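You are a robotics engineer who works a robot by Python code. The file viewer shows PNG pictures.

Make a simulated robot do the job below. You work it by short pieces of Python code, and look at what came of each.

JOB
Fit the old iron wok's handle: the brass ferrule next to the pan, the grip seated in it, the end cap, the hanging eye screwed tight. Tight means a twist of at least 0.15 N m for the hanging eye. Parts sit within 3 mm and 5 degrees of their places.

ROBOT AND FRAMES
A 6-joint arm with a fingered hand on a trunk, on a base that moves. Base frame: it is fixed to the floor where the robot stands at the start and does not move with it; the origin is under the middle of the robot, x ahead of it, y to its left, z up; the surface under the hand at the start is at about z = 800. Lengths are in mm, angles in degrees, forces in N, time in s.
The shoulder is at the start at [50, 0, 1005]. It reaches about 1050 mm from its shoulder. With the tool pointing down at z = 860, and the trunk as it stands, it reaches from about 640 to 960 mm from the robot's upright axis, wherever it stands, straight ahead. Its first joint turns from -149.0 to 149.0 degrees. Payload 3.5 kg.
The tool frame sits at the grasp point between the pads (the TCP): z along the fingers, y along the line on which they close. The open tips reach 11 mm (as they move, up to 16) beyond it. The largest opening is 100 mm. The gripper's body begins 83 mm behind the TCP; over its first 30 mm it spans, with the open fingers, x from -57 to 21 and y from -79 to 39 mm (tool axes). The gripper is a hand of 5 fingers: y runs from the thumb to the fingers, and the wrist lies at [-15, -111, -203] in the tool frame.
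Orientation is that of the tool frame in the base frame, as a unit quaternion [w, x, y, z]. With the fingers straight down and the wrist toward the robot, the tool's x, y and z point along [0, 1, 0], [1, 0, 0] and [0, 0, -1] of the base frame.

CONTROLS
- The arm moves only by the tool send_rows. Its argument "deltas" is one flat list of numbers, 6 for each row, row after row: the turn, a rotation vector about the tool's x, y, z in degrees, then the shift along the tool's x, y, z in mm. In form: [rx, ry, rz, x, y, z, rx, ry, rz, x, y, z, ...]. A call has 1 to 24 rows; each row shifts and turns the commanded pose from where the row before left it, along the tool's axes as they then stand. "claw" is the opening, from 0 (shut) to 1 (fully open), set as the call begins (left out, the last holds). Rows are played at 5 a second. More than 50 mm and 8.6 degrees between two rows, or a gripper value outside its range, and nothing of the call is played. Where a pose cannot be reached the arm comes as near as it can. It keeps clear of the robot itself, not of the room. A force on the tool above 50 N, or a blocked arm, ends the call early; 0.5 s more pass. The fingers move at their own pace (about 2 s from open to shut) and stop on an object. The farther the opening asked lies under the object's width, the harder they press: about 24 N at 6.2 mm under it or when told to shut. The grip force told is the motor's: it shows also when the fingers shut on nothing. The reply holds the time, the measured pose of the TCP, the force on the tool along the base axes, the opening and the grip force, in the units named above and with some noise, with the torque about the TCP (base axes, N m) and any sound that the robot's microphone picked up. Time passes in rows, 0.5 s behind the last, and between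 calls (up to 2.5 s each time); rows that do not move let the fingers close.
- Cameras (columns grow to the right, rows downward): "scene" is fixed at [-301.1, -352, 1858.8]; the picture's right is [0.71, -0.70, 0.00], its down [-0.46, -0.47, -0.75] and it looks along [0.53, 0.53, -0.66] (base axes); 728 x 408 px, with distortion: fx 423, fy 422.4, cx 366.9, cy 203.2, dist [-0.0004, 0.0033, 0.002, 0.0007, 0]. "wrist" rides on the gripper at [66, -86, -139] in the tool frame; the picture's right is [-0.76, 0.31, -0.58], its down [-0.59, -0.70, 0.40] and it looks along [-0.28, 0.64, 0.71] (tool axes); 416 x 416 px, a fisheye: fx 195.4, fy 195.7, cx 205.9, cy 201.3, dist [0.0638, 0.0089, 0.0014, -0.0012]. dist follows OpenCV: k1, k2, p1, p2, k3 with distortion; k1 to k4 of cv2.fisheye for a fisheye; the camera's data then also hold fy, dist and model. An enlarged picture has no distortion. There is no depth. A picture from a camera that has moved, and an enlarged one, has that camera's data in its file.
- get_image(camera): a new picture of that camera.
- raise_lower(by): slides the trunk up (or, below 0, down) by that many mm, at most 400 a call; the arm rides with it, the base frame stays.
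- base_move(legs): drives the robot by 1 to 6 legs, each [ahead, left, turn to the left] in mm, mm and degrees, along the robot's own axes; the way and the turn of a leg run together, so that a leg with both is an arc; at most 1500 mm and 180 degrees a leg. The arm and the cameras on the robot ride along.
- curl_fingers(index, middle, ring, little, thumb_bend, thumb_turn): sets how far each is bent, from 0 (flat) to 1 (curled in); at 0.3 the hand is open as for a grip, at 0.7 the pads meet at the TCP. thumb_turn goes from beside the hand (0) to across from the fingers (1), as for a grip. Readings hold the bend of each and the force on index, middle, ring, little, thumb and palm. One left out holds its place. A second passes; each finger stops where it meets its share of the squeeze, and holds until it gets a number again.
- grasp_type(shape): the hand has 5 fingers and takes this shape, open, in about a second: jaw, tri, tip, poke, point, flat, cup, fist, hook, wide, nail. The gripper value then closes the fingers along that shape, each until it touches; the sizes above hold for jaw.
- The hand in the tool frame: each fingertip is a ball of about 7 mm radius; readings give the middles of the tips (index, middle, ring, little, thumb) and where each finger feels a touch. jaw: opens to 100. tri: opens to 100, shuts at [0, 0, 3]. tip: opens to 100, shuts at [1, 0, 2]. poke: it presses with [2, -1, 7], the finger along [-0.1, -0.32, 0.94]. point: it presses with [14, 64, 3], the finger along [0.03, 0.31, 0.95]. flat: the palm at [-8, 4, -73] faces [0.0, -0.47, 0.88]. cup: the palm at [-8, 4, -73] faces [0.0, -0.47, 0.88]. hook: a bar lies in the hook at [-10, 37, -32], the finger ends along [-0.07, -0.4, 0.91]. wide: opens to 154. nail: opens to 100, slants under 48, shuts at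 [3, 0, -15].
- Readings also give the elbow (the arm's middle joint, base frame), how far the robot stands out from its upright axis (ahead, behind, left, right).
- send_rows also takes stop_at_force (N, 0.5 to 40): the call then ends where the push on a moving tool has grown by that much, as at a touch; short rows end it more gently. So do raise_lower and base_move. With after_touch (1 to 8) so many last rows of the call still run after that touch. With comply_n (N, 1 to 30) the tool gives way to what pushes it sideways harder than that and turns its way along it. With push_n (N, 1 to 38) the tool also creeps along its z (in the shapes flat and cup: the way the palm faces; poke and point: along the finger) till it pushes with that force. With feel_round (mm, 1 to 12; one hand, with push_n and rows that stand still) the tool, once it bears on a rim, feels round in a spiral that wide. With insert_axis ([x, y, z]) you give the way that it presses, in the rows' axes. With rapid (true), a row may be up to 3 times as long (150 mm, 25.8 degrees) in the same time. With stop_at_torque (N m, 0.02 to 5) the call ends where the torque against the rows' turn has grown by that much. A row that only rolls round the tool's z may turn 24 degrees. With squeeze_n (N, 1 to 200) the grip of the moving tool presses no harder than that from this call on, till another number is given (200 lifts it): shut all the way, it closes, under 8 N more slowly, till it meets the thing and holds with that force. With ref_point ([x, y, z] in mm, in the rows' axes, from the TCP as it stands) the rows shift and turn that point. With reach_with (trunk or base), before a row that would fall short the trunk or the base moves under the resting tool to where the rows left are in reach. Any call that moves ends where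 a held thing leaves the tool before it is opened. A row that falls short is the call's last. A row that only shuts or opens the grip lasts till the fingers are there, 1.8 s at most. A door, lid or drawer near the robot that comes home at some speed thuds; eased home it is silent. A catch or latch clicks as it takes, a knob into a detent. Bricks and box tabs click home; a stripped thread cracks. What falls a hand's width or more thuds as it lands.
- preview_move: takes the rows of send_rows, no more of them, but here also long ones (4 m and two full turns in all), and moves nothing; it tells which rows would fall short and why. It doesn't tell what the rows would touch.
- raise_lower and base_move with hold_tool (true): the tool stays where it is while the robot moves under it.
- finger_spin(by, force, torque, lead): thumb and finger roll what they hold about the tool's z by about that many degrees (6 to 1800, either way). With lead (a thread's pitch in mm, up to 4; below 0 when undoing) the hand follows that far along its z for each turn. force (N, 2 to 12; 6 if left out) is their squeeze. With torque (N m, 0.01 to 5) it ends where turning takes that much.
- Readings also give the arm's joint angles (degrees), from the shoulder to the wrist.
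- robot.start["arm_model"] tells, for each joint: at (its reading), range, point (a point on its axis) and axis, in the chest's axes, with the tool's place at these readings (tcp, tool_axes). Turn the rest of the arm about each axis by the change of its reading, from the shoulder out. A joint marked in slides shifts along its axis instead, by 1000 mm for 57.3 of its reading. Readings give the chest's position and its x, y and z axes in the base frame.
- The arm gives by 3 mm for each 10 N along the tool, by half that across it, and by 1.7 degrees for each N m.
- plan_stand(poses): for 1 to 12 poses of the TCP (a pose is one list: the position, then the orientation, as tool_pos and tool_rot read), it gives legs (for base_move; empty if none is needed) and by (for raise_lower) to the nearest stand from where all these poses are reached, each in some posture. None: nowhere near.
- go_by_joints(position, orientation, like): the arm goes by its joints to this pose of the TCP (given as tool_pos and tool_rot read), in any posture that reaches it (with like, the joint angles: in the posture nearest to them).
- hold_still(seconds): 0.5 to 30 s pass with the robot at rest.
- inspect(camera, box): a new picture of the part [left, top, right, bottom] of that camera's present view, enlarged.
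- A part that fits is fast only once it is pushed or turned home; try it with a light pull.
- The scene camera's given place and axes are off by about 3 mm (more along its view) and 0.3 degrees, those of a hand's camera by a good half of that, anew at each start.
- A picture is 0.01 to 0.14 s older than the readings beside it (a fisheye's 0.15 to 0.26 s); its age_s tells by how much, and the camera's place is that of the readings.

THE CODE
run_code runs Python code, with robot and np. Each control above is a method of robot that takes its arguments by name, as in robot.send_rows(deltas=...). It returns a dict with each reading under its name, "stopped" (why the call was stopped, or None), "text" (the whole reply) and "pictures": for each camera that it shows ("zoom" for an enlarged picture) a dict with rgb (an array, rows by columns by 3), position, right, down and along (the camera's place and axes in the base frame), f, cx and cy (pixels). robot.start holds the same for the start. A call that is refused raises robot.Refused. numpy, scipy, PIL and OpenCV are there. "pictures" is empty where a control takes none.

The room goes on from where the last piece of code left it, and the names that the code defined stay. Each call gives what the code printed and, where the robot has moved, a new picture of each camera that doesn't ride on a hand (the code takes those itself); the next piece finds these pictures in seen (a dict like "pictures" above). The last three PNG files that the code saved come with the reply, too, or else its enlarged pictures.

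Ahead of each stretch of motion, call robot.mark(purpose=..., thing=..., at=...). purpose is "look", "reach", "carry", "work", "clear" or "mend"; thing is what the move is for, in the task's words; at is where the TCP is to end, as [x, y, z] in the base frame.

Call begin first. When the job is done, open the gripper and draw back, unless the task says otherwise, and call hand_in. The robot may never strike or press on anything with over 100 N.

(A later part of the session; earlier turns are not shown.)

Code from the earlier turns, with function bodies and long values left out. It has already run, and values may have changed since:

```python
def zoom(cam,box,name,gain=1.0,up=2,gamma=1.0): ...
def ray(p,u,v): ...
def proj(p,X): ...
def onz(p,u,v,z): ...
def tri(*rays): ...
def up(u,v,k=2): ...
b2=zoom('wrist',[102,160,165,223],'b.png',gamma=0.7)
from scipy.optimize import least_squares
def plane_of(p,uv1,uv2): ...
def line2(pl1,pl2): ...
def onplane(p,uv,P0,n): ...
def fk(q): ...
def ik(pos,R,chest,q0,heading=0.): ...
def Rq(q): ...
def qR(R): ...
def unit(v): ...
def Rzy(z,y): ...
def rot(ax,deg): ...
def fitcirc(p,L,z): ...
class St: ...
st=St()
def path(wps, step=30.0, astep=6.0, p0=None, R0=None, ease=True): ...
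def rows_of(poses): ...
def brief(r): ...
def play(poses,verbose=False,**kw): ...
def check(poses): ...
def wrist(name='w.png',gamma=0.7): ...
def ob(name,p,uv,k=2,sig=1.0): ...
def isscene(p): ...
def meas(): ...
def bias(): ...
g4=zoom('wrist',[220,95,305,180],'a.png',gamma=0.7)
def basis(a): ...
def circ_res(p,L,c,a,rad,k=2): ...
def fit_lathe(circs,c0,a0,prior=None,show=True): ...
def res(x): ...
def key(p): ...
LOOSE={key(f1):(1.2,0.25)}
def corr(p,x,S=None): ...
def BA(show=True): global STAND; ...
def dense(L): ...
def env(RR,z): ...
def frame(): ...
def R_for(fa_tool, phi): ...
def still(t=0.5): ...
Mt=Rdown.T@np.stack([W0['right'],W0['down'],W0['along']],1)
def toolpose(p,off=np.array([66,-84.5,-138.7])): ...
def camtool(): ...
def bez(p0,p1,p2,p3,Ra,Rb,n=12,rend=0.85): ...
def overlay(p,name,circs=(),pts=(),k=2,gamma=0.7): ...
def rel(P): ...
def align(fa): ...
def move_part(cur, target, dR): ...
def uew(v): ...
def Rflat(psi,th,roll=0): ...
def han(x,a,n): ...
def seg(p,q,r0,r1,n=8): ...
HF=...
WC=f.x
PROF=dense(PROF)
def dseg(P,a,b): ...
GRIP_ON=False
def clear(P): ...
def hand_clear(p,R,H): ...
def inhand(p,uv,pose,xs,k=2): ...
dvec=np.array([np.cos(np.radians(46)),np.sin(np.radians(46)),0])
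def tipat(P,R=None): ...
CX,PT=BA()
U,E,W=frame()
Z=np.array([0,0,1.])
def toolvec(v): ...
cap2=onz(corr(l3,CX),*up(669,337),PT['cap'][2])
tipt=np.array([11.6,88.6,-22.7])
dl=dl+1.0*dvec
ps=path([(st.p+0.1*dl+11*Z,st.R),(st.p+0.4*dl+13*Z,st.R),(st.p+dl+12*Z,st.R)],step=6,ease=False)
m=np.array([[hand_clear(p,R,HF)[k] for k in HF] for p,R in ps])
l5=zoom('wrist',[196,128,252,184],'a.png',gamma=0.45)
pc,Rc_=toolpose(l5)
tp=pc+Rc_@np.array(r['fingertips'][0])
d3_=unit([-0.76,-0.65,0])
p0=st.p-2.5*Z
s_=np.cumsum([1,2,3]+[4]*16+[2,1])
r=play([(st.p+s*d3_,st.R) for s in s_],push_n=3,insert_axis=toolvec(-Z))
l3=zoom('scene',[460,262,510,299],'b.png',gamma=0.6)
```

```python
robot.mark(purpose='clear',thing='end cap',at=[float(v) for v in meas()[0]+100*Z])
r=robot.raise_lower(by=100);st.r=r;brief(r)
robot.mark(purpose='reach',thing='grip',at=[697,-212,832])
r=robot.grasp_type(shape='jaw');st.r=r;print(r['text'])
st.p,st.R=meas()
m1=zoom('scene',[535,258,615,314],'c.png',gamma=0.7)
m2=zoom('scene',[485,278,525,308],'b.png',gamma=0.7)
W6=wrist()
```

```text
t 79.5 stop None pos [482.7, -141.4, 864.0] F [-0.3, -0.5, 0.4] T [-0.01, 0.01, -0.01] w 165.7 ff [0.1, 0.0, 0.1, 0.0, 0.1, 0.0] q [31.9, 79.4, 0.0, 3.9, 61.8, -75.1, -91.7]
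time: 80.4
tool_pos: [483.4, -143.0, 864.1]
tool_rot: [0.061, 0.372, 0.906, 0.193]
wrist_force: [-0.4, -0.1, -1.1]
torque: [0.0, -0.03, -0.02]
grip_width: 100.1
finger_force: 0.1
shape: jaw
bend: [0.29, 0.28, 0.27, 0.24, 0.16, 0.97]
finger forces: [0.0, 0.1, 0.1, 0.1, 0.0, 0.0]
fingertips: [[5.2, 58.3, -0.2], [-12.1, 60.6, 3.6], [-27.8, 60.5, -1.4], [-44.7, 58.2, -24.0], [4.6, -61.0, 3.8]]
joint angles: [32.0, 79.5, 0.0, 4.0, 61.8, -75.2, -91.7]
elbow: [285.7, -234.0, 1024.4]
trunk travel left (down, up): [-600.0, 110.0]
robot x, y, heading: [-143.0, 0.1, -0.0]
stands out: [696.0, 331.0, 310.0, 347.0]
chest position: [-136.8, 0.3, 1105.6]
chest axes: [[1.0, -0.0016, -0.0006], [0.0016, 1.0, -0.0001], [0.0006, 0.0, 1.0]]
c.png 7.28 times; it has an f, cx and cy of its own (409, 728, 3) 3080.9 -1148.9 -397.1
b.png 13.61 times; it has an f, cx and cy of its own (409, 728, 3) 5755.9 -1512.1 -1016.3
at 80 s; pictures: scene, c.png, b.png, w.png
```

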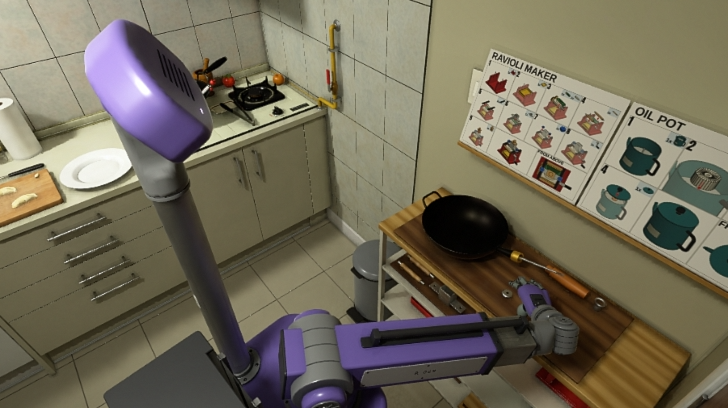

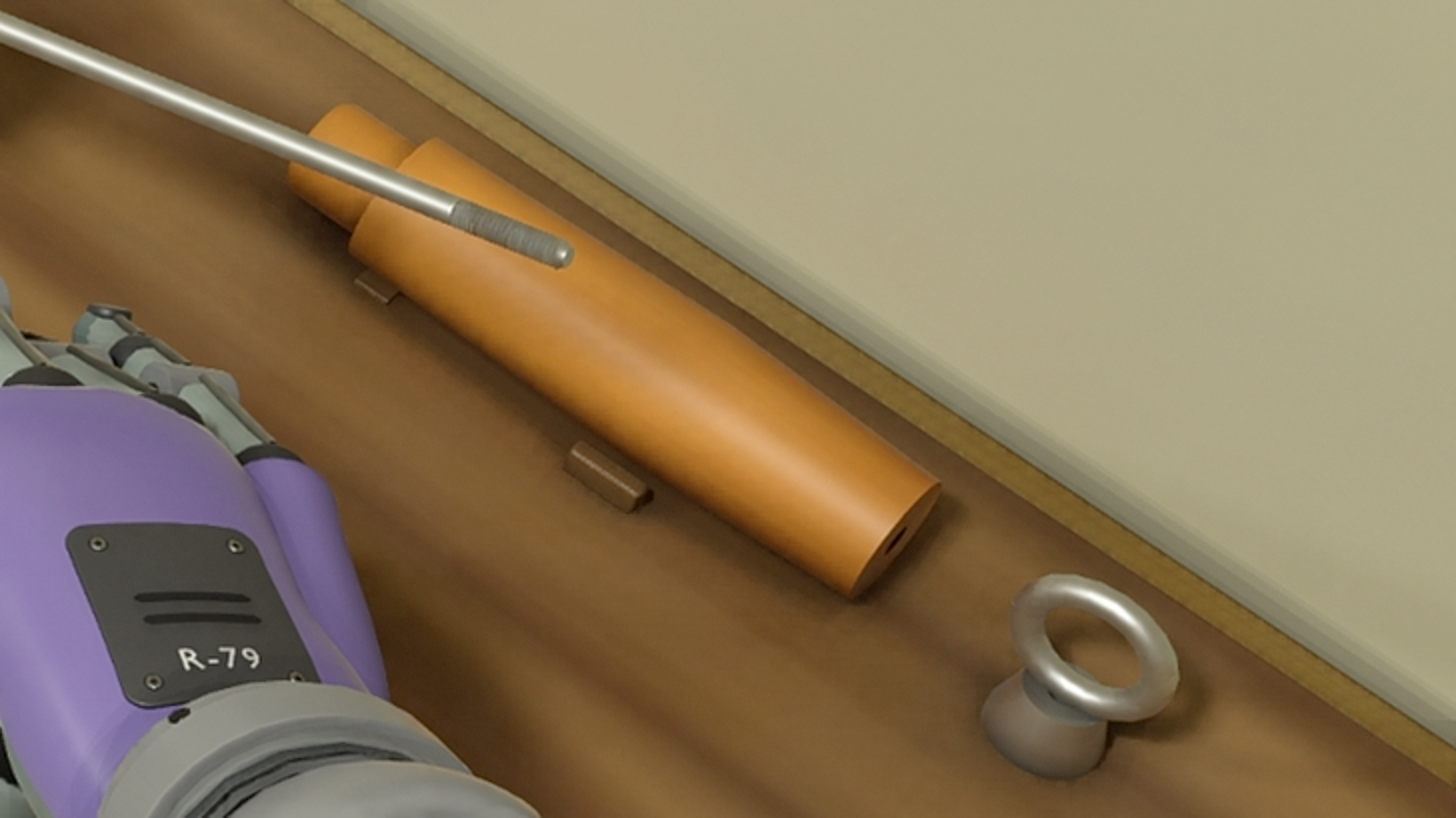

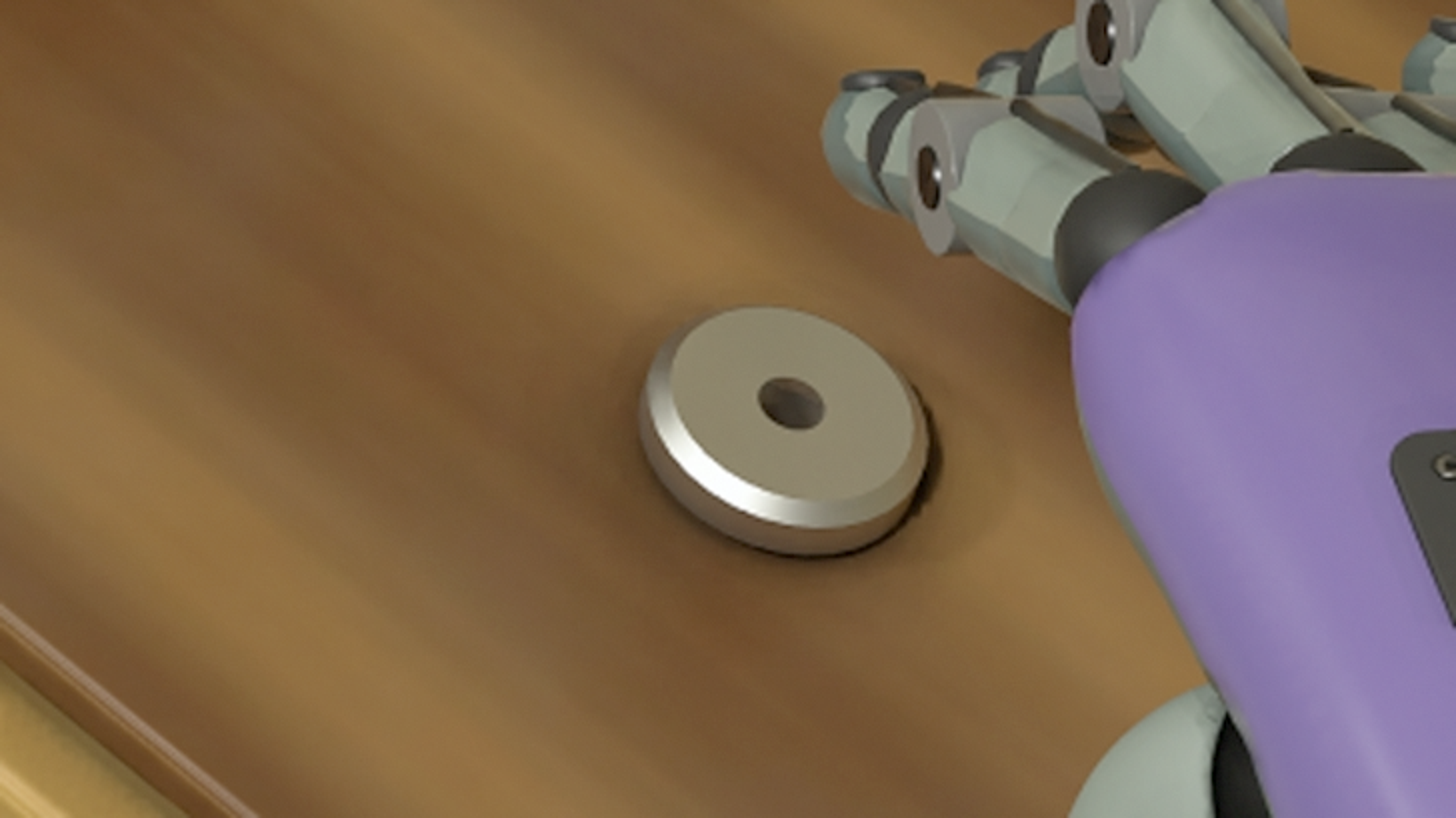

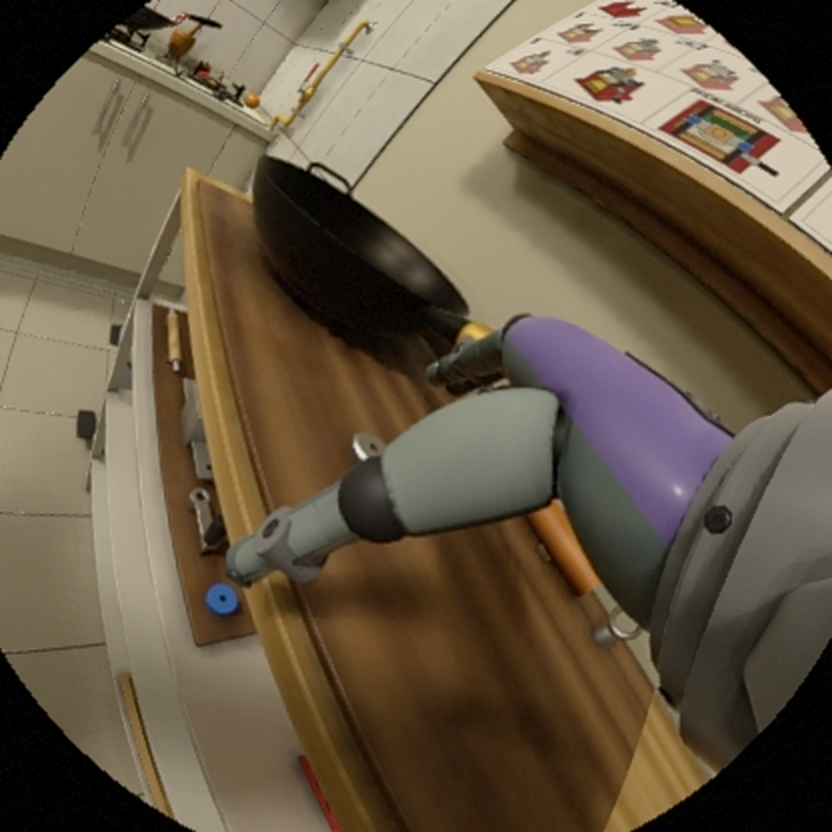

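```python
CAP3=onz(corr(m2,CX),*up(791,403),PT['cap'][2]);print('cap',CAP3)
print('hole',fitcirc(corr(m2,CX),[(758,398),(770,380),(790,377),(815,390),(825,410),(815,426),(795,430),(770,418)],PT['cap'][2]))
def sil_res(p,L,c,a,rfun,k=2):
    out=[]
    for uv in L:
        o,d=ray(p,*up(*uv,k));n=unit(np.cross(d,a));dist=abs((c-o)@n)
        s=np.linalg.lstsq(np.stack([a,-d],1),o-c,rcond=None)[0][0]
        out.append((dist-rfun(s))*p['f']/np.linalg.norm(c+s*a-o))
    return out
GD=dict(Lt=18,rt=11.8,r0=15.6,s1=85,r1=17.6,L=133,r2=15)
GOBS=[(m1,'front',[(289,175),(310,131),(340,105)]),(m1,'tsil',[(362,108),(410,142),(297,194),(348,228)]),(m1,'sh',[(349,245),(370,203),(405,163),(430,139)]),
 (m1,'bsil',[(450,146),(520,190),(600,241),(690,297),(770,352),(850,412),(930,474),(362,263),(450,329),(550,400),(650,470),(750,534),(840,591)]),
 (m1,'back',[(941,486),(929,522),(895,568),(856,597),(866,565),(895,520),(925,489)]),
 (b2,'front',[(99,218),(120,180),(150,153),(180,141)]),(b2,'tsil',[(205,147),(262,195),(110,245),(168,294)]),(b2,'sh',[(168,312),(195,270),(240,222),(283,194)]),
 (b2,'bsil',[(305,201),(400,276),(500,353),(590,423),(680,504),(780,598),(180,329),(270,411),(370,499),(480,585),(580,655),(675,721)]),(b2,'back',[(787,610),(765,652),(725,697),(687,726)]),
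 (g4,'front',[(52,320),(65,285),(95,254)]),(g4,'tsil',[(125,254),(160,274),(65,356),(103,379)]),(g4,'sh',[(107,385),(120,340),(150,293),(180,268)]),
 (g4,'bsil',[(200,271),(300,321),(400,373),(470,408),(580,476),(690,547),(125,416),(200,470),(300,537),(400,597),(470,636)]),(g4,'back',[(696,555),(680,590),(650,635),(615,673),(630,630),(660,587)])]
def grip_res(c,a,D,G):
    out=[]
    for p,kind,L in G:
        q=corr(p,CX)
        if kind=='front': out+=circ_res(q,L,c+0.5*a,a,D['rt']-0.3)
        elif kind=='sh': out+=circ_res(q,L,c+D['Lt']*a,a,D['r0'])
        elif kind=='back': out+=circ_res(q,L,c+D['L']*a,a,D['r2'])
        elif kind=='tsil': out+=sil_res(q,L,c,a,lambda s:D['rt'])
        else: out+=sil_res(q,L,c,a,lambda s:np.interp(s,[D['Lt'],D['s1'],D['L']],[D['r0'],D['r1'],D['r2']]))
    return out
def un(x): return x[:3],unit([x[3]/100,-1,x[4]/100]),dict(zip(GD,x[5:]))
f=least_squares(lambda x:grip_res(*un(x),GOBS),[704,-130,828,-9,0]+list(GD.values()),loss='soft_l1')
gc,ga,GD=un(f.x);print(gc,ga*100,{k:round(float(v),2) for k,v in GD.items()},np.sqrt(np.mean(f.fun**2)))
print('end',gc+GD['L']*ga)
```

```text
cap [536.18 -92.72 818.67]
hole (array([536.19, -92.79]), np.float64(3.555396285584115), np.float64(0.04679821388891079))
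[ 702.24 -129.14  826.95] [ -9.48 -99.55   0.4 ] {'Lt': 19.31, 'rt': 11.54, 'r0': 15.53, 's1': 84.57, 'r1': 17.83, 'L': 134.38, 'r2': 14.89} 0.9407930895668974
end [ 689.5  -262.92  827.49]
at 80 s; pictures: none, as the robot has not moved
```

```python
def jaw_model(w,tri_=False):
    h=w/2+7;V=lambda *a:np.array(a,float)
    H={'fingers':seg(V(8,h,4),V(9,(h+34)/2+7,-28),7.5,10,4)+seg(V(9,(h+34)/2+7,-28),V(7,34,-64),10,11,4)+seg(V(-10,h,4),V(-11,(h+34)/2+13,-26),7.5,10,4)+seg(V(-11,(h+34)/2+13,-26),V(-11,37,-62),10,11,4),
     'thumb':seg(V(0,-h,3),V(0,-h-15,-15),8,11,3)+seg(V(0,-h-15,-15),V(0,-55,-50),11,13,3)+seg(V(0,-55,-50),V(3,-46,-95),17,19,4),
     'body':HF['body'],'wrist':HF['wrist'],'cam':[(np.array([66,-86,-139.])-10*Mt[:,2],21)]+seg(V(60,-92,-146),V(15,-85,-160),9,9,4)}
    if tri_: H['fingers']+=seg(V(-28,20,-25),V(-24,-17,-45),11,8,3)+seg(V(-28,20,-25),V(-28,34,-64),11,11,3)+seg(V(-42,10,-35),V(-46,24,-66),11,11,3)
    else: H['fingers']+=seg(V(-28,h,1),V(-28,(h+34)/2+10,-28),7.5,10,4)+seg(V(-28,(h+34)/2+10,-28),V(-28,34,-64),10,11,4)+seg(V(-43,h,-15),V(-46,26,-66),8,12,5)
    return H
NW=np.array([0.9962,-0.0872,0]);EYE=PT['eye'].copy();EYE_ON_MAT=True
WN=['wok','handle','mat','wall','ledge','eye','side']
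def clear(P):
    rr=np.linalg.norm(P[:2]-WC[:2]);d=np.min(np.hypot(PROF[:,0]-rr,PROF[:,1]-P[2]))
    S=PT['sock'];hd=min(dseg(P,S,S+50*U)-13,dseg(P,S-3*U,S-21*U)-16,dseg(P,S,PT['tip'])-3)
    if GRIP_ON: hd=min(hd,dseg(P,S-20*U,S-125*U)-18)
    wl=(np.array([764,-200,0])-P)@NW
    lg=np.hypot(max(0,wl-113),max(0,1098-P[2]))
    ey=dseg(P,EYE,EYE-20*Z)-16 if EYE_ON_MAT else 99
    return np.array([d,hd,P[2]-810,wl,lg,ey,P[1]+525+0.087*(P[0]-400)])
def report(ps,H,off=np.zeros(3)):
    m=np.array([[hand_clear(p+off,R,H)[k] for k in H] for p,R in ps]);print('       ',WN)
    for k,row,ix in zip(H,m.min(0),m.argmin(0)): print('%8s'%k,row.round(0),ix)
gy=unit(np.cross(Z,ga))  # across the grip, toward the wall
Rg=Rzy(-Z,gy);print(gy,Rg[:,0])
Gp=gc+84*ga-Rg@np.array([0,-1.0,2.5]);print(Gp)
H=jaw_model(58)
pre=Gp+30*Z
mid=np.array([560,-262,895.])
psA=path(bez(st.p,st.p+[0,-70,30],mid+[-50,0,0],mid,st.R,Rg,rend=1.0)+bez(mid,mid+[70,0,0],pre+[-12,-35,35],pre,Rg,Rg),step=28,astep=7)
check(psA);report(psA,H);report(path([(Gp,Rg)],p0=pre,R0=Rg,step=10),H)
```

```text
[ 1.   -0.09  0.  ] [ 0.09  1.   -0.  ]
[ 695.27 -212.85  829.79]
18 rows; qmin [ 17.98  80.03   0.     3.74   9.74 -74.52 -90.06] qmax [ 34.04  89.23   0.    12.95  60.93 -50.56 -16.31] ok True
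        ['wok', 'handle', 'mat', 'wall', 'ledge', 'eye', 'side']
 fingers [143.  40.  38.   9. 126.  31. 219.] [ 0  8 17 17 11 13  9]
   thumb [193.  22.  32.  94. 100.  64. 251.] [17 13  0 17 13 14  7]
    body [180.  34. 107.  25.  65.  78. 205.] [ 0 17 17 17 13 17  7]
   wrist [216.  34. 133. 104.  22. 149. 165.] [17 17  0 17 16 17  4]
     cam [158.  53. 138. 138.  70. 198. 253.] [17 17  0 17 14 17  5]
        ['wok', 'handle', 'mat', 'wall', 'ledge', 'eye', 'side']
 fingers [213. 124.   8.   9. 166.  39. 279.] [3 0 3 0 0 3 0]
   thumb [190.  33.   9.  94. 130.  71. 321.] [3 0 3 0 0 2 0]
    body [198.  20.  77.  25.  89.  53. 277.] [3 3 3 0 0 3 0]
   wrist [203.   8. 137. 104.  25. 124. 272.] [3 3 3 0 0 3 0]
     cam [141.  25. 145. 138.  84. 175. 345.] [3 3 3 0 0 3 0]
at 80 s; pictures: none, as the robot has not moved
```

```python
Rg=Rzy(-Z,gy)@rot([0,1,0],7)
Gp=gc+83*ga-Rg@np.array([0,-1.0,2.5]);H=jaw_model(54)
pre=Gp+28*Z
psA=path(bez(st.p,st.p+[0,-70,30],mid+[-50,0,0],mid,st.R,Rg,rend=1.0)+bez(mid,mid+[70,0,0],pre+[-12,-35,35],pre,Rg,Rg),step=28,astep=7)
report(psA+path([(Gp,Rg)],p0=pre,R0=Rg,step=10),H)
robot.mark(purpose='reach',thing='grip',at=[float(v) for v in Gp])
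r=play(psA+[psA[-1]]*2,claw=0.54);print(r['fingertips'])
W7=wrist()
n1=zoom('wrist',[130,170,260,300],'a.png',gamma=0.7)
pc,Rc_=toolpose(n1);print(pc-pre)
```

```text
['wok', 'handle', 'mat', 'wall', 'ledge', 'eye', 'side']
 fingers [145.  43.   7.  10. 129.  27. 212.] [ 0  6 20 16 10 12  8]
   thumb [197.  27.   9.  93. 102.  64. 243.] [18 13 20 16 12 13  7]
    body [181.  23.  71.  25.  68.  45. 194.] [ 0 20 20 16 13 20  6]
   wrist [219.  15. 133. 105.  24. 114. 155.] [20 20  0 16 15 20  5]
     cam [160.  26. 138. 138.  70. 166. 243.] [20 20  0 16 14 20  5]
t 84.5 stop None pos [694.6, -211.2, 857.9] F [-0.4, -0.2, 0.1] T [0.04, 0.0, -0.01] w 54.9 ff [0.0, 0.0, 0.1, 0.0, 0.0, 0.0] q [19.7, 86.1, 0.0, 13.3, 18.0, -52.4, -18.8]
  err [-0.74  0.96  0.13] [0.07 0.24 0.09]
[[5.6, 34.0, 3.9], [-10.2, 33.4, 3.4], [-27.0, 34.9, 0.0], [-43.6, 36.4, -13.3], [0.4, -34.9, 3.2]]
a.png 2.88 times; it has an f, cx and cy of its own (416, 416, 3) 562.2 244.7 95.8
[-0.35  0.76  0.6 ]
at 84 s; pictures: scene, w.png, a.png
```

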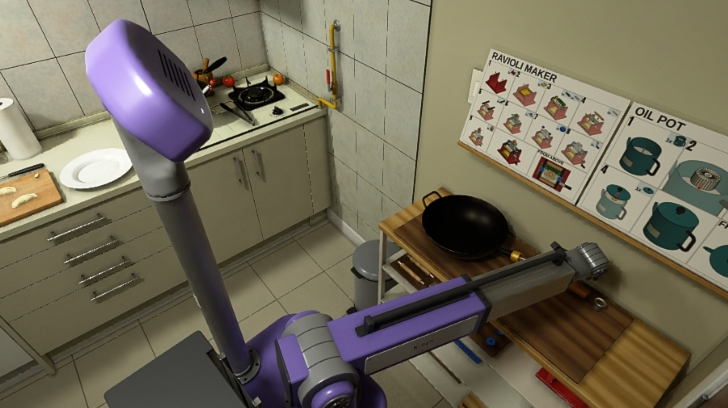

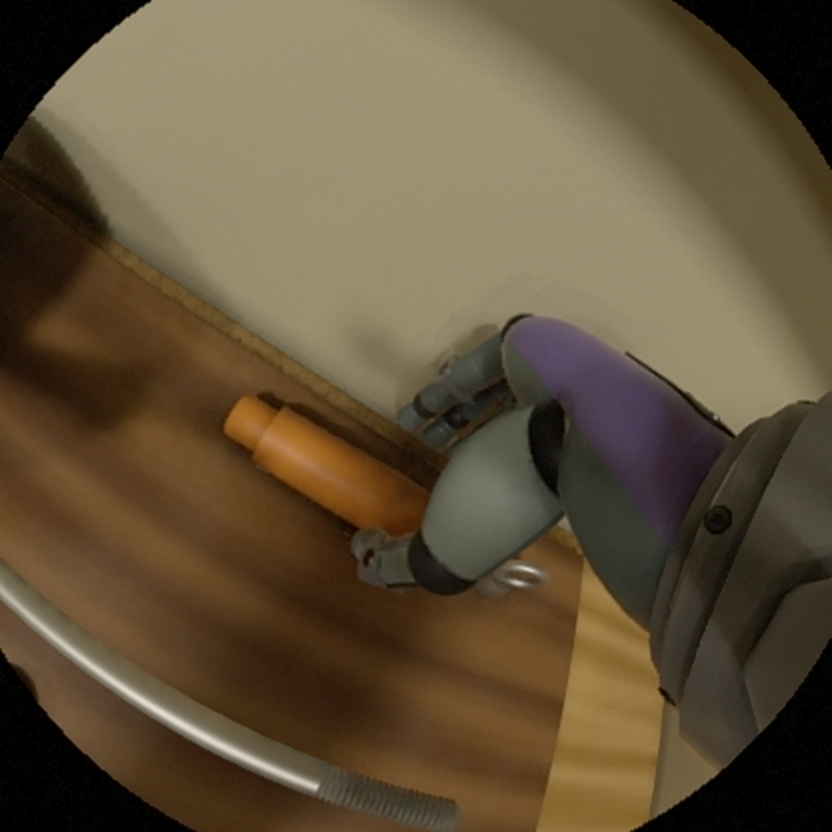

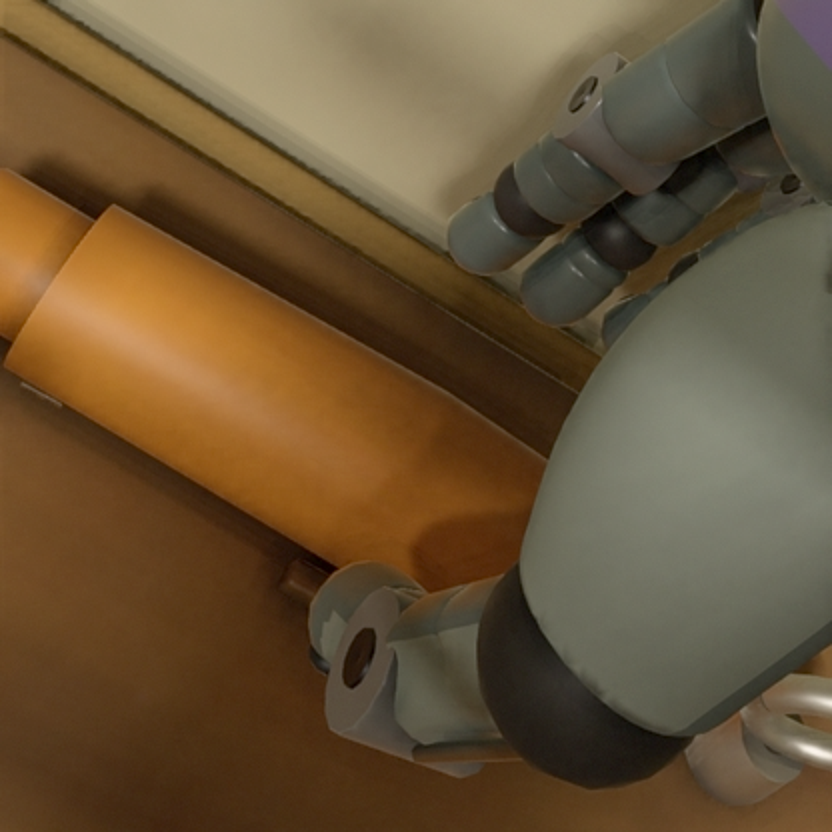

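```python
def grip_circs(c_,a_,D=None,col='red'):
    D=D or GD
    return [(c_+0.5*a_,a_,D['rt']-0.3,col),(c_+D['Lt']*a_,a_,D['r0'],col),(c_+50*a_,a_,np.interp(50,[D['Lt'],D['s1']],[D['r0'],D['r1']]),col),(c_+D['s1']*a_,a_,D['r1'],col),(c_+D['L']*a_,a_,D['r2'],col)]
n2=zoom('wrist',[108,180,205,277],'a.png');overlay(n2,'a.png',grip_circs(gc,ga))
n3=zoom('wrist',[200,385,245,416],'b.png');overlay(n3,'b.png',[(PT['tip'],U,2,'cyan'),(PT['tip']+1.2*U,U,3,'cyan'),(PT['tip']+12*U,U,3,'cyan')])
n4=zoom('wrist',[236,268,278,310],'c.png',gamma=0.7)
```

```text
a.png 3.82 times; it has an f, cx and cy of its own (416, 416, 3) 746.4 419.1 89.6
b.png 5.05 times; it has an f, cx and cy of its own (416, 416, 3) 987.2 81.0 -1216.2
c.png 7.69 times; it has an f, cx and cy of its own (416, 416, 3) 1502.9 -227.4 -532.4
at 84 s; pictures: a.png, b.png, c.png
```

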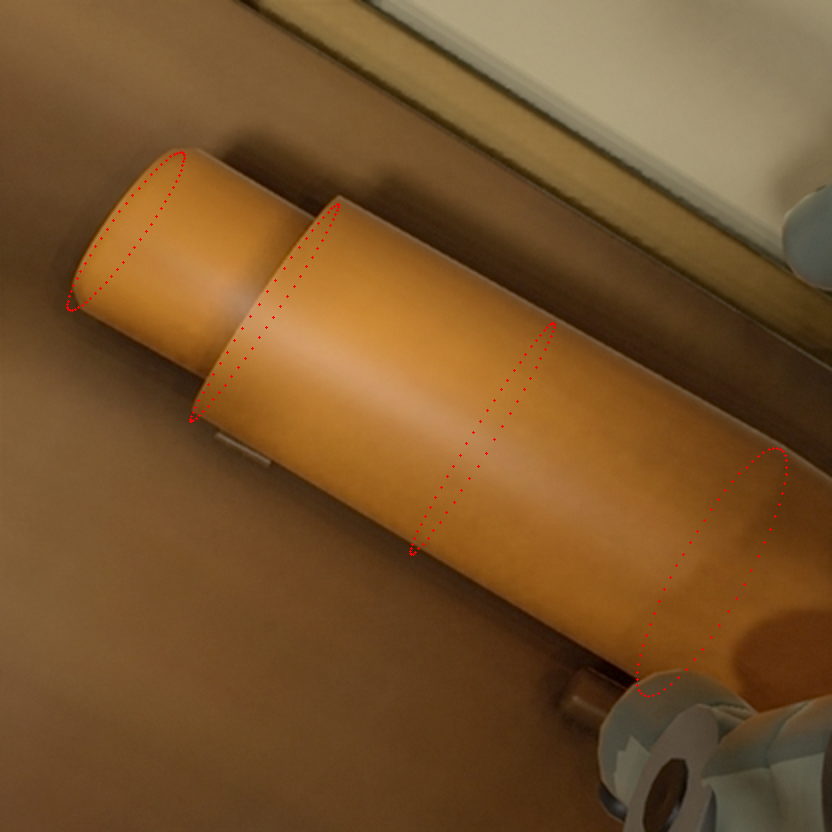

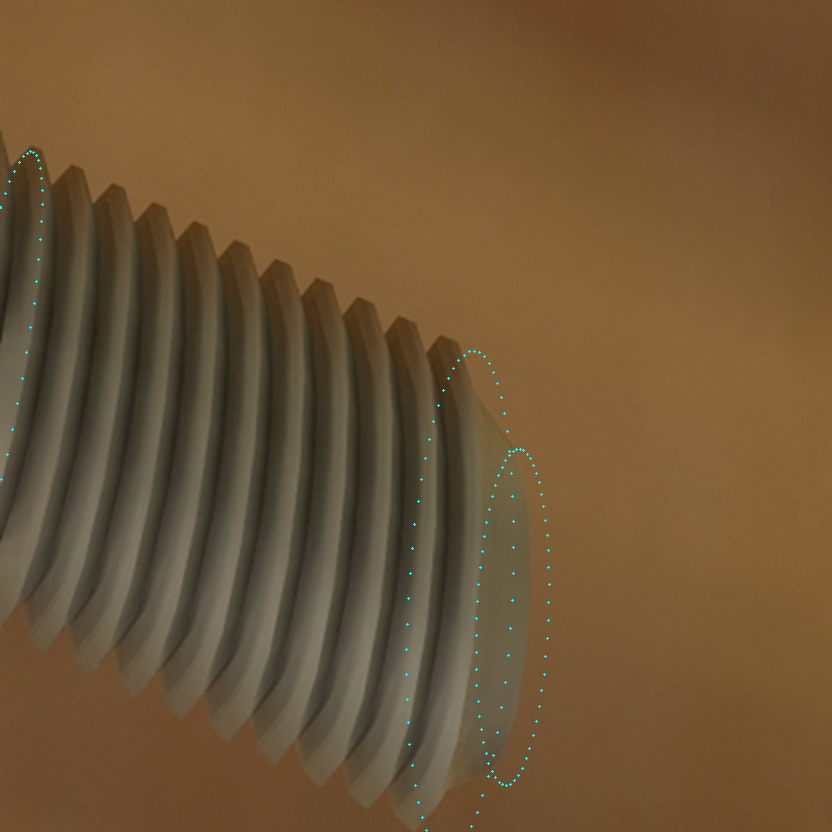

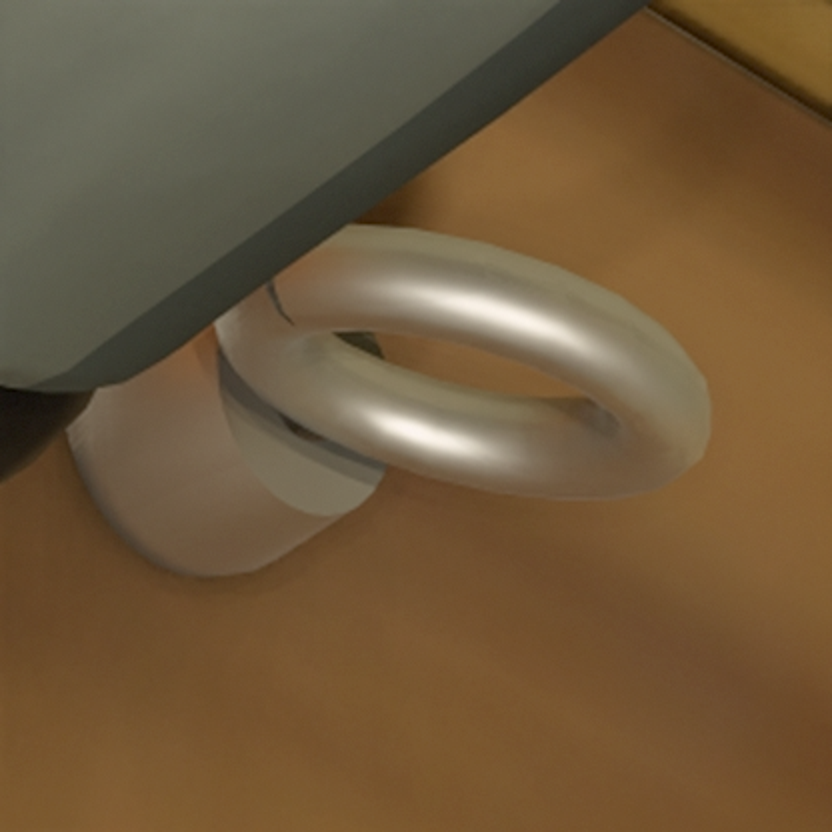

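```python
ps=path([(Gp+[0.7,-0.5,-0.3],Rg)],step=6)
r=play(ps,stop_at_force=4)
r=play([(st.p,st.R)]*6,claw=0.0,squeeze_n=16,verbose=True)
r=still(1.0);print(r['finger forces'],r['fingertips'],r.get('touch'),r['mean force'])
n2=zoom('wrist',[108,170,215,277],'a.png');overlay(n2,'a.png',grip_circs(gc,ga))
W8=wrist()
```

```text
t 86.1 stop None pos [695.3, -212.6, 829.0] F [0.5, -0.5, -0.1] T [-0.03, 0.01, 0.05] w 54.9 ff [0.0, 0.0, 0.0, 0.0, 0.0, 0.0] q [19.8, 83.8, 0.0, 13.5, 18.6, -50.3, -19.7]
  err [-0.74  0.06 -0.47] [0.07 0.24 0.09]
time: 88.5
tool_pos: [695.5, -212.4, 829.2]
tool_rot: [-0.043, 0.738, 0.672, 0.045]
wrist_force: [0.2, 0.0, 0.4]
mean force: [0.05, -0.11, 0.15]
torque: [-0.02, -0.01, -0.01]
grip_width: 23.9
finger_force: 15.9
shape: jaw
bend: [0.61, 0.62, 0.63, 0.67, 0.56, 1.0]
finger forces: [9.0, 5.5, 2.0, 0.2, 15.8, 0.0]
fingertips: [[5.9, 18.3, 4.0], [-10.8, 17.6, 3.9], [-28.3, 16.0, 0.6], [-42.3, 13.9, -11.3], [0.5, -24.9, 3.2]]
touch: [[6.7, 14.3, 2.5], [-11.3, 13.2, 5.1], [-26.8, 11.2, 0.6], -, [1.0, -19.6, 3.5]]
joint angles: [19.8, 83.8, 0.0, 13.5, 18.6, -50.2, -19.7]
elbow: [487.5, -208.6, 1038.6]
joints allow a turn about the tool's z of: [100.0, -60.0]
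trunk travel left (down, up): [-600.0, 110.0]
robot x, y, heading: [-143.0, 0.1, -0.0]
stands out: [887.0, 331.0, 310.0, 310.0]
chest position: [-136.8, 0.6, 1106.5]
chest axes: [[1.0, -0.0016, -0.0011], [0.0016, 1.0, -0.0001], [0.0011, 0.0001, 1.0]]
  err [-0.54  0.26 -0.27] [0.15 0.16 0.09]
[9.2, 5.7, 2.0, 0.3, 16.2, 0.0] [[5.9, 18.3, 4.0], [-10.8, 17.6, 3.9], [-28.3, 16.0, 0.6], [-42.3, 13.9, -11.3], [0.5, -24.9, 3.2]] [[6.2, 14.6, 2.7], [-10.3, 13.1, 4.6], [-26.7, 10.3, -0.9], None, [1.2, -19.4, 2.8]] [0.4, 0.1, 0.12]
a.png 3.49 times; it has an f, cx and cy of its own (416, 416, 3) 681.6 382.7 118.8
at 90 s; pictures: scene, a.png, w.png
```

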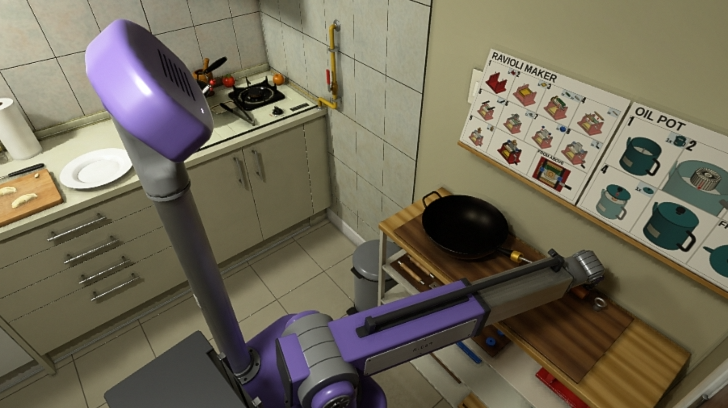

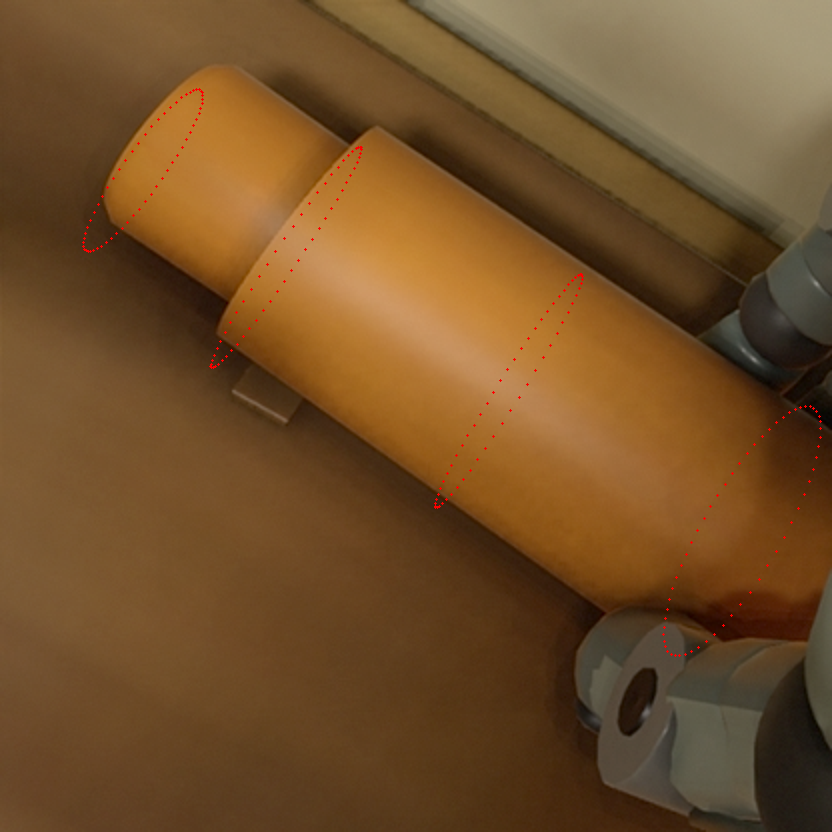

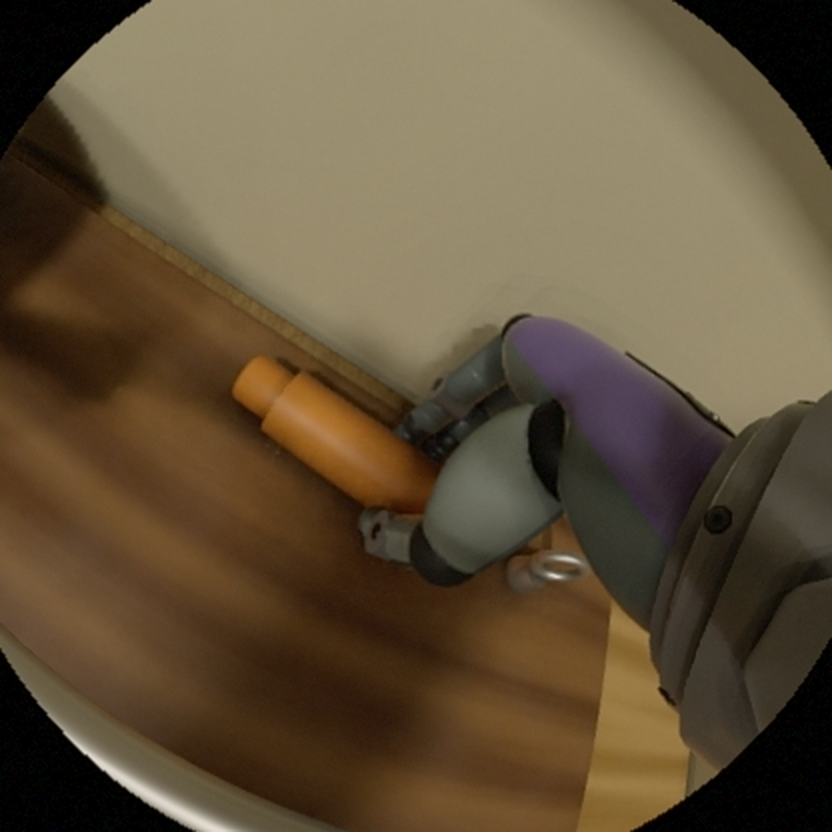

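```python
GD['Lt']=19.2
def fit_grip(G,c0,a0,prior=None):
    e1_,e2_=basis(a0)
    def un(x): return c0+x[:3],unit(a0+x[3]*e1_/100+x[4]*e2_/100)
    f=least_squares(lambda x:grip_res(*un(x),GD,G)+(list(prior(*un(x))) if prior else []),np.zeros(5),loss='soft_l1');c_,a_=un(f.x)
    print('grip fit',c_,a_*100,'rms',np.sqrt(np.mean(f.fun**2)),'sd',np.sqrt(np.diag(np.linalg.inv(f.jac.T@f.jac)))*0.7);return c_,a_
G2=[(n2,'front',[(104,190),(125,143),(165,98),(205,68)]),(n2,'tsil',[(245,72),(340,139),(120,227),(222,295)]),(n2,'sh',[(217,330),(245,275),(305,196),(372,129)]),
 (n2,'bsil',[(390,133),(500,203),(600,268),(700,333),(780,392),(230,344),(330,415),(430,485),(530,556),(600,605)])]
pc,Rc_=toolpose(n2)
c_,a_=fit_grip(G2,gc,ga,prior=lambda c_,a_:[(c_+80*a_-gc-80*ga)[2]/0.5,a_[2]*100/1.5])
Gc,Ga=Rc_.T@(c_-pc),Rc_.T@a_;print('in tool',Gc,Ga*100,Gc+83*Ga)
def R_grip(Ga,rho):
    # grip's axis (front to back) on -U; the hand rolled rho from above toward the robot
    y=np.cos(np.radians(rho))*E+np.sin(np.radians(rho))*W
    return Rzy(-U,y)@Rzy(Ga,np.array([0,1.,0])).T
Rgi=R_grip(Ga,60)
stand=PT['tip']-12*U-Rgi@Gc;home=PT['sock']-6*U-Rgi@Gc;print(stand,home)
H=jaw_model(30);H['part']=[(Gc+s*Ga,17) for s in np.linspace(15,120,8)]
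lift=st.p+[-3,-5,50]
ps=path([(lift,st.R)]+bez(lift,lift+[-8,-45,50],stand-25*U+35*E-15*W,stand,st.R,Rgi,rend=0.95),step=22,astep=6)
check(ps+[(home,Rgi)]);report(ps[2:],H);report(path([(home,Rgi)],p0=stand,R0=Rgi),H)
```

```text
grip fit [ 707.   -128.91  827.95] [-15.21 -98.83  -0.63] rms 0.8351920894544923 sd [0.29 0.09 0.48 0.57 0.5 ]
in tool [83.01  4.41 11.65] [-99.16  -5.79 -11.55] [ 0.71 -0.4   2.06]
[ 584.16 -291.71  977.98] [ 598.16 -134.37  927.05]
18 rows; qmin [  18.87   71.52    0.      1.56   17.94  -53.89 -153.25] qmax [ 35.34  87.89   0.    13.45 133.01 -32.   -18.8 ] ok True
        ['wok', 'handle', 'mat', 'wall', 'ledge', 'eye', 'side']
 fingers [216.  78.  37.  17.  59.  35. 196.] [ 1 14  0  0  9  0 10]
   thumb [201.  27.  38.  82.  91.  63. 212.] [ 0  2  0  0  4  3 12]
    body [221.  37. 101.  26.  53.  68. 175.] [ 0  0  0  0  8  0 11]
   wrist [234.  38. 135. 105.  18. 139. 154.] [ 0  0 14  0  1  0 12]
     cam [179.  53. 127. 139.  62. 189. 231.] [ 0  0 14  0  1  0 12]
    part [143.   7.  30.  47. 106.  22. 190.] [ 1 14  0  0 12  0 11]
        ['wok', 'handle', 'mat', 'wall', 'ledge', 'eye', 'side']
 fingers [125.  12. 123. 148.  82. 147. 217.] [6 3 6 6 0 1 0]
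   thumb [138.  11.  82. 171. 150. 130. 229.] [6 3 6 4 0 1 0]
    body [144.  58. 114. 199.  98. 207. 192.] [6 5 6 5 0 3 0]
   wrist [185. 129.  84. 301. 210. 249. 169.] [6 5 6 5 0 2 0]
     cam [140. 146.  76. 330. 257. 268. 247.] [6 6 6 5 0 0 0]
    part [ 56. -33.  78. 152. 110. 129. 210.] [6 6 6 4 0 0 0]
at 90 s; pictures: none, as the robot has not moved
```

```python
robot.mark(purpose='carry',thing='grip',at=[float(v) for v in home])
r=play(ps+[ps[-1]]*2);print(r['fingertips'],r.get('touch'))
W9=wrist()
o1=zoom('wrist',[85,145,200,260],'a.png',gamma=0.7)
o3=zoom('scene',[548,258,618,304],'c.png',gamma=0.7)
```

```text
t 93.5 stop None pos [584.4, -292.2, 978.6] F [-0.2, 0.5, -1.1] T [0.01, 0.01, -0.01] w 23.1 ff [7.5, 4.9, 2.5, 0.6, 15.9, 0.0] q [35.1, 78.8, 0.0, 4.1, 109.0, -41.9, -129.0]
  err [ 0.24 -0.49  0.62] [-0.23  0.42 -0.14]
[[7.6, 17.1, 4.1], [-10.9, 16.6, 4.0], [-27.3, 15.6, 1.0], [-42.3, 13.9, -11.3], [-0.1, -25.4, 2.7]] [[6.8, 13.1, 4.1], [-9.8, 11.8, 3.9], [-26.6, 10.7, -0.3], [-41.2, 9.0, -8.2], [0.1, -19.8, 2.9]]
a.png 3.14 times; it has an f, cx and cy of its own (416, 416, 3) 612.8 434.1 203.4
c.png 8.87 times; it has an f, cx and cy of its own (409, 728, 3) 3749.9 -1547.9 -483.3
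at 94 s; pictures: scene, w.png, a.png, c.png
```

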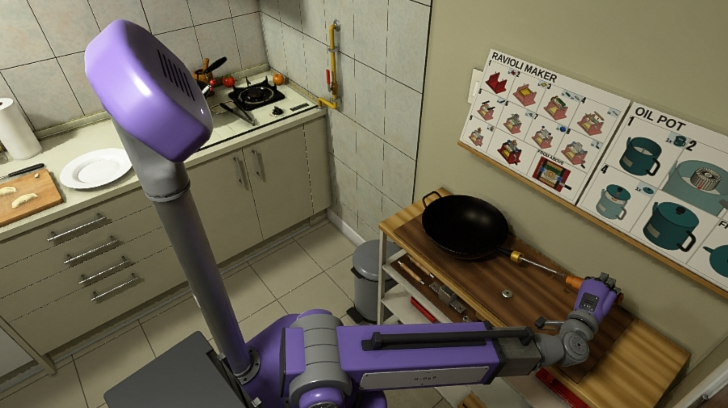

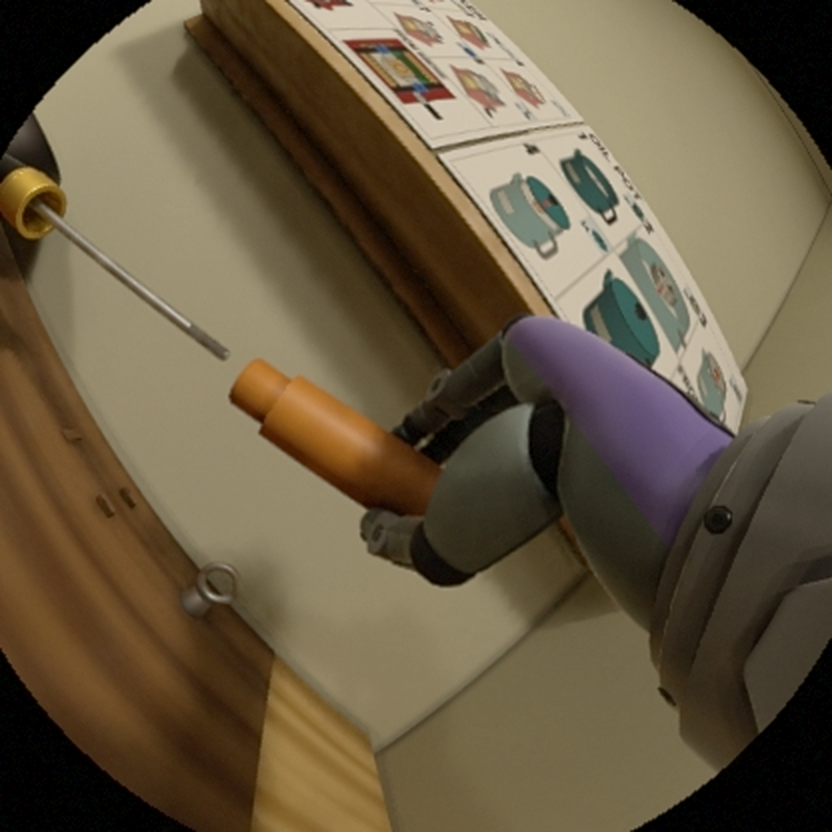

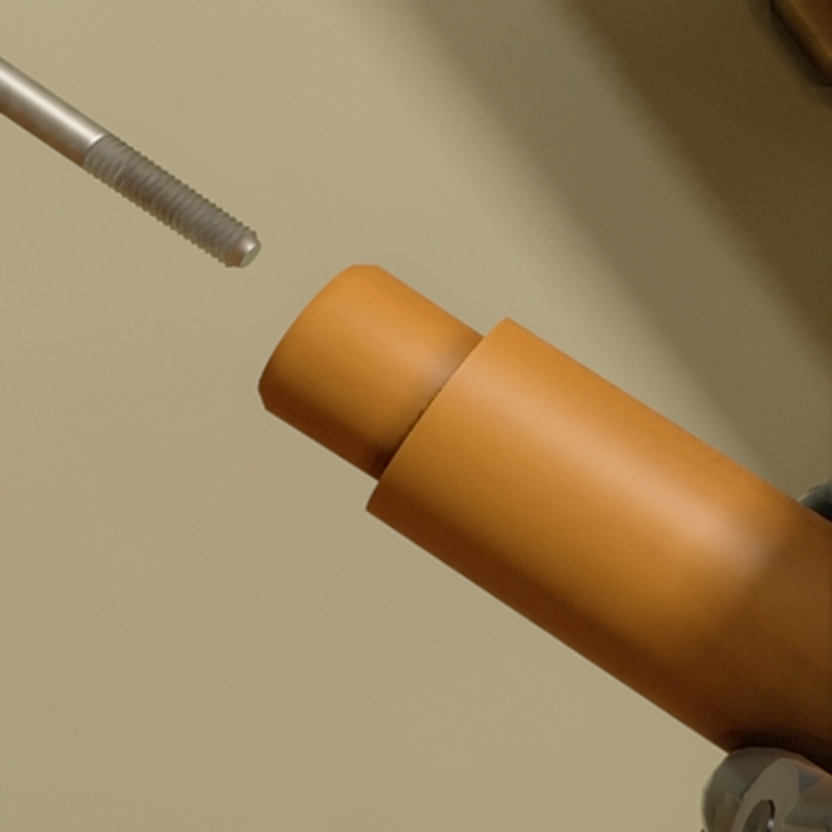

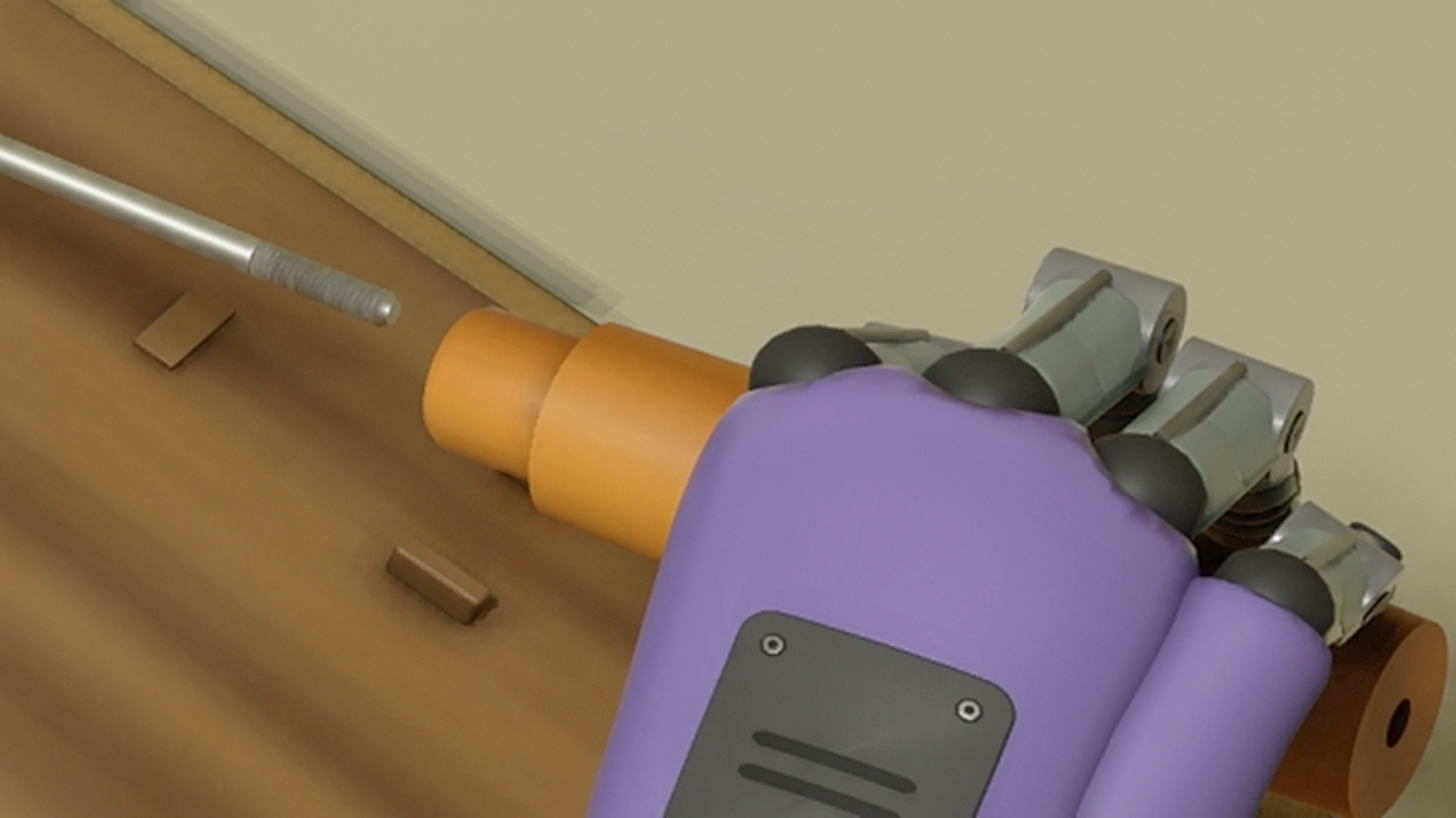

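```python
ob('tip',o1,(251,252));ob('tip',n3,(497,612),sig=1.5);ob('tip',o3,(392,310))
LOOSE[key(o1)]=(0.7,0.12);LOOSE[key(n3)]=(0.7,0.12)
o2=zoom('wrist',[2,82,42,122],'b.png',gamma=0.7)
o4=zoom('wrist',[98,162,148,212],'a.png',gamma=0.7)
o5=zoom('scene',[556,268,590,292],'c.png',gamma=0.7)
```

```text
b.png 3.37 times; it has an f, cx and cy of its own (416, 416, 3) 658.1 1136.6 714.1
a.png 6.97 times; it has an f, cx and cy of its own (416, 416, 3) 1361.9 829.3 317.7
c.png 15.82 times; it has an f, cx and cy of its own (409, 728, 3) 6691.3 -2890.4 -1006.5
at 94 s; pictures: b.png, a.png, c.png
```

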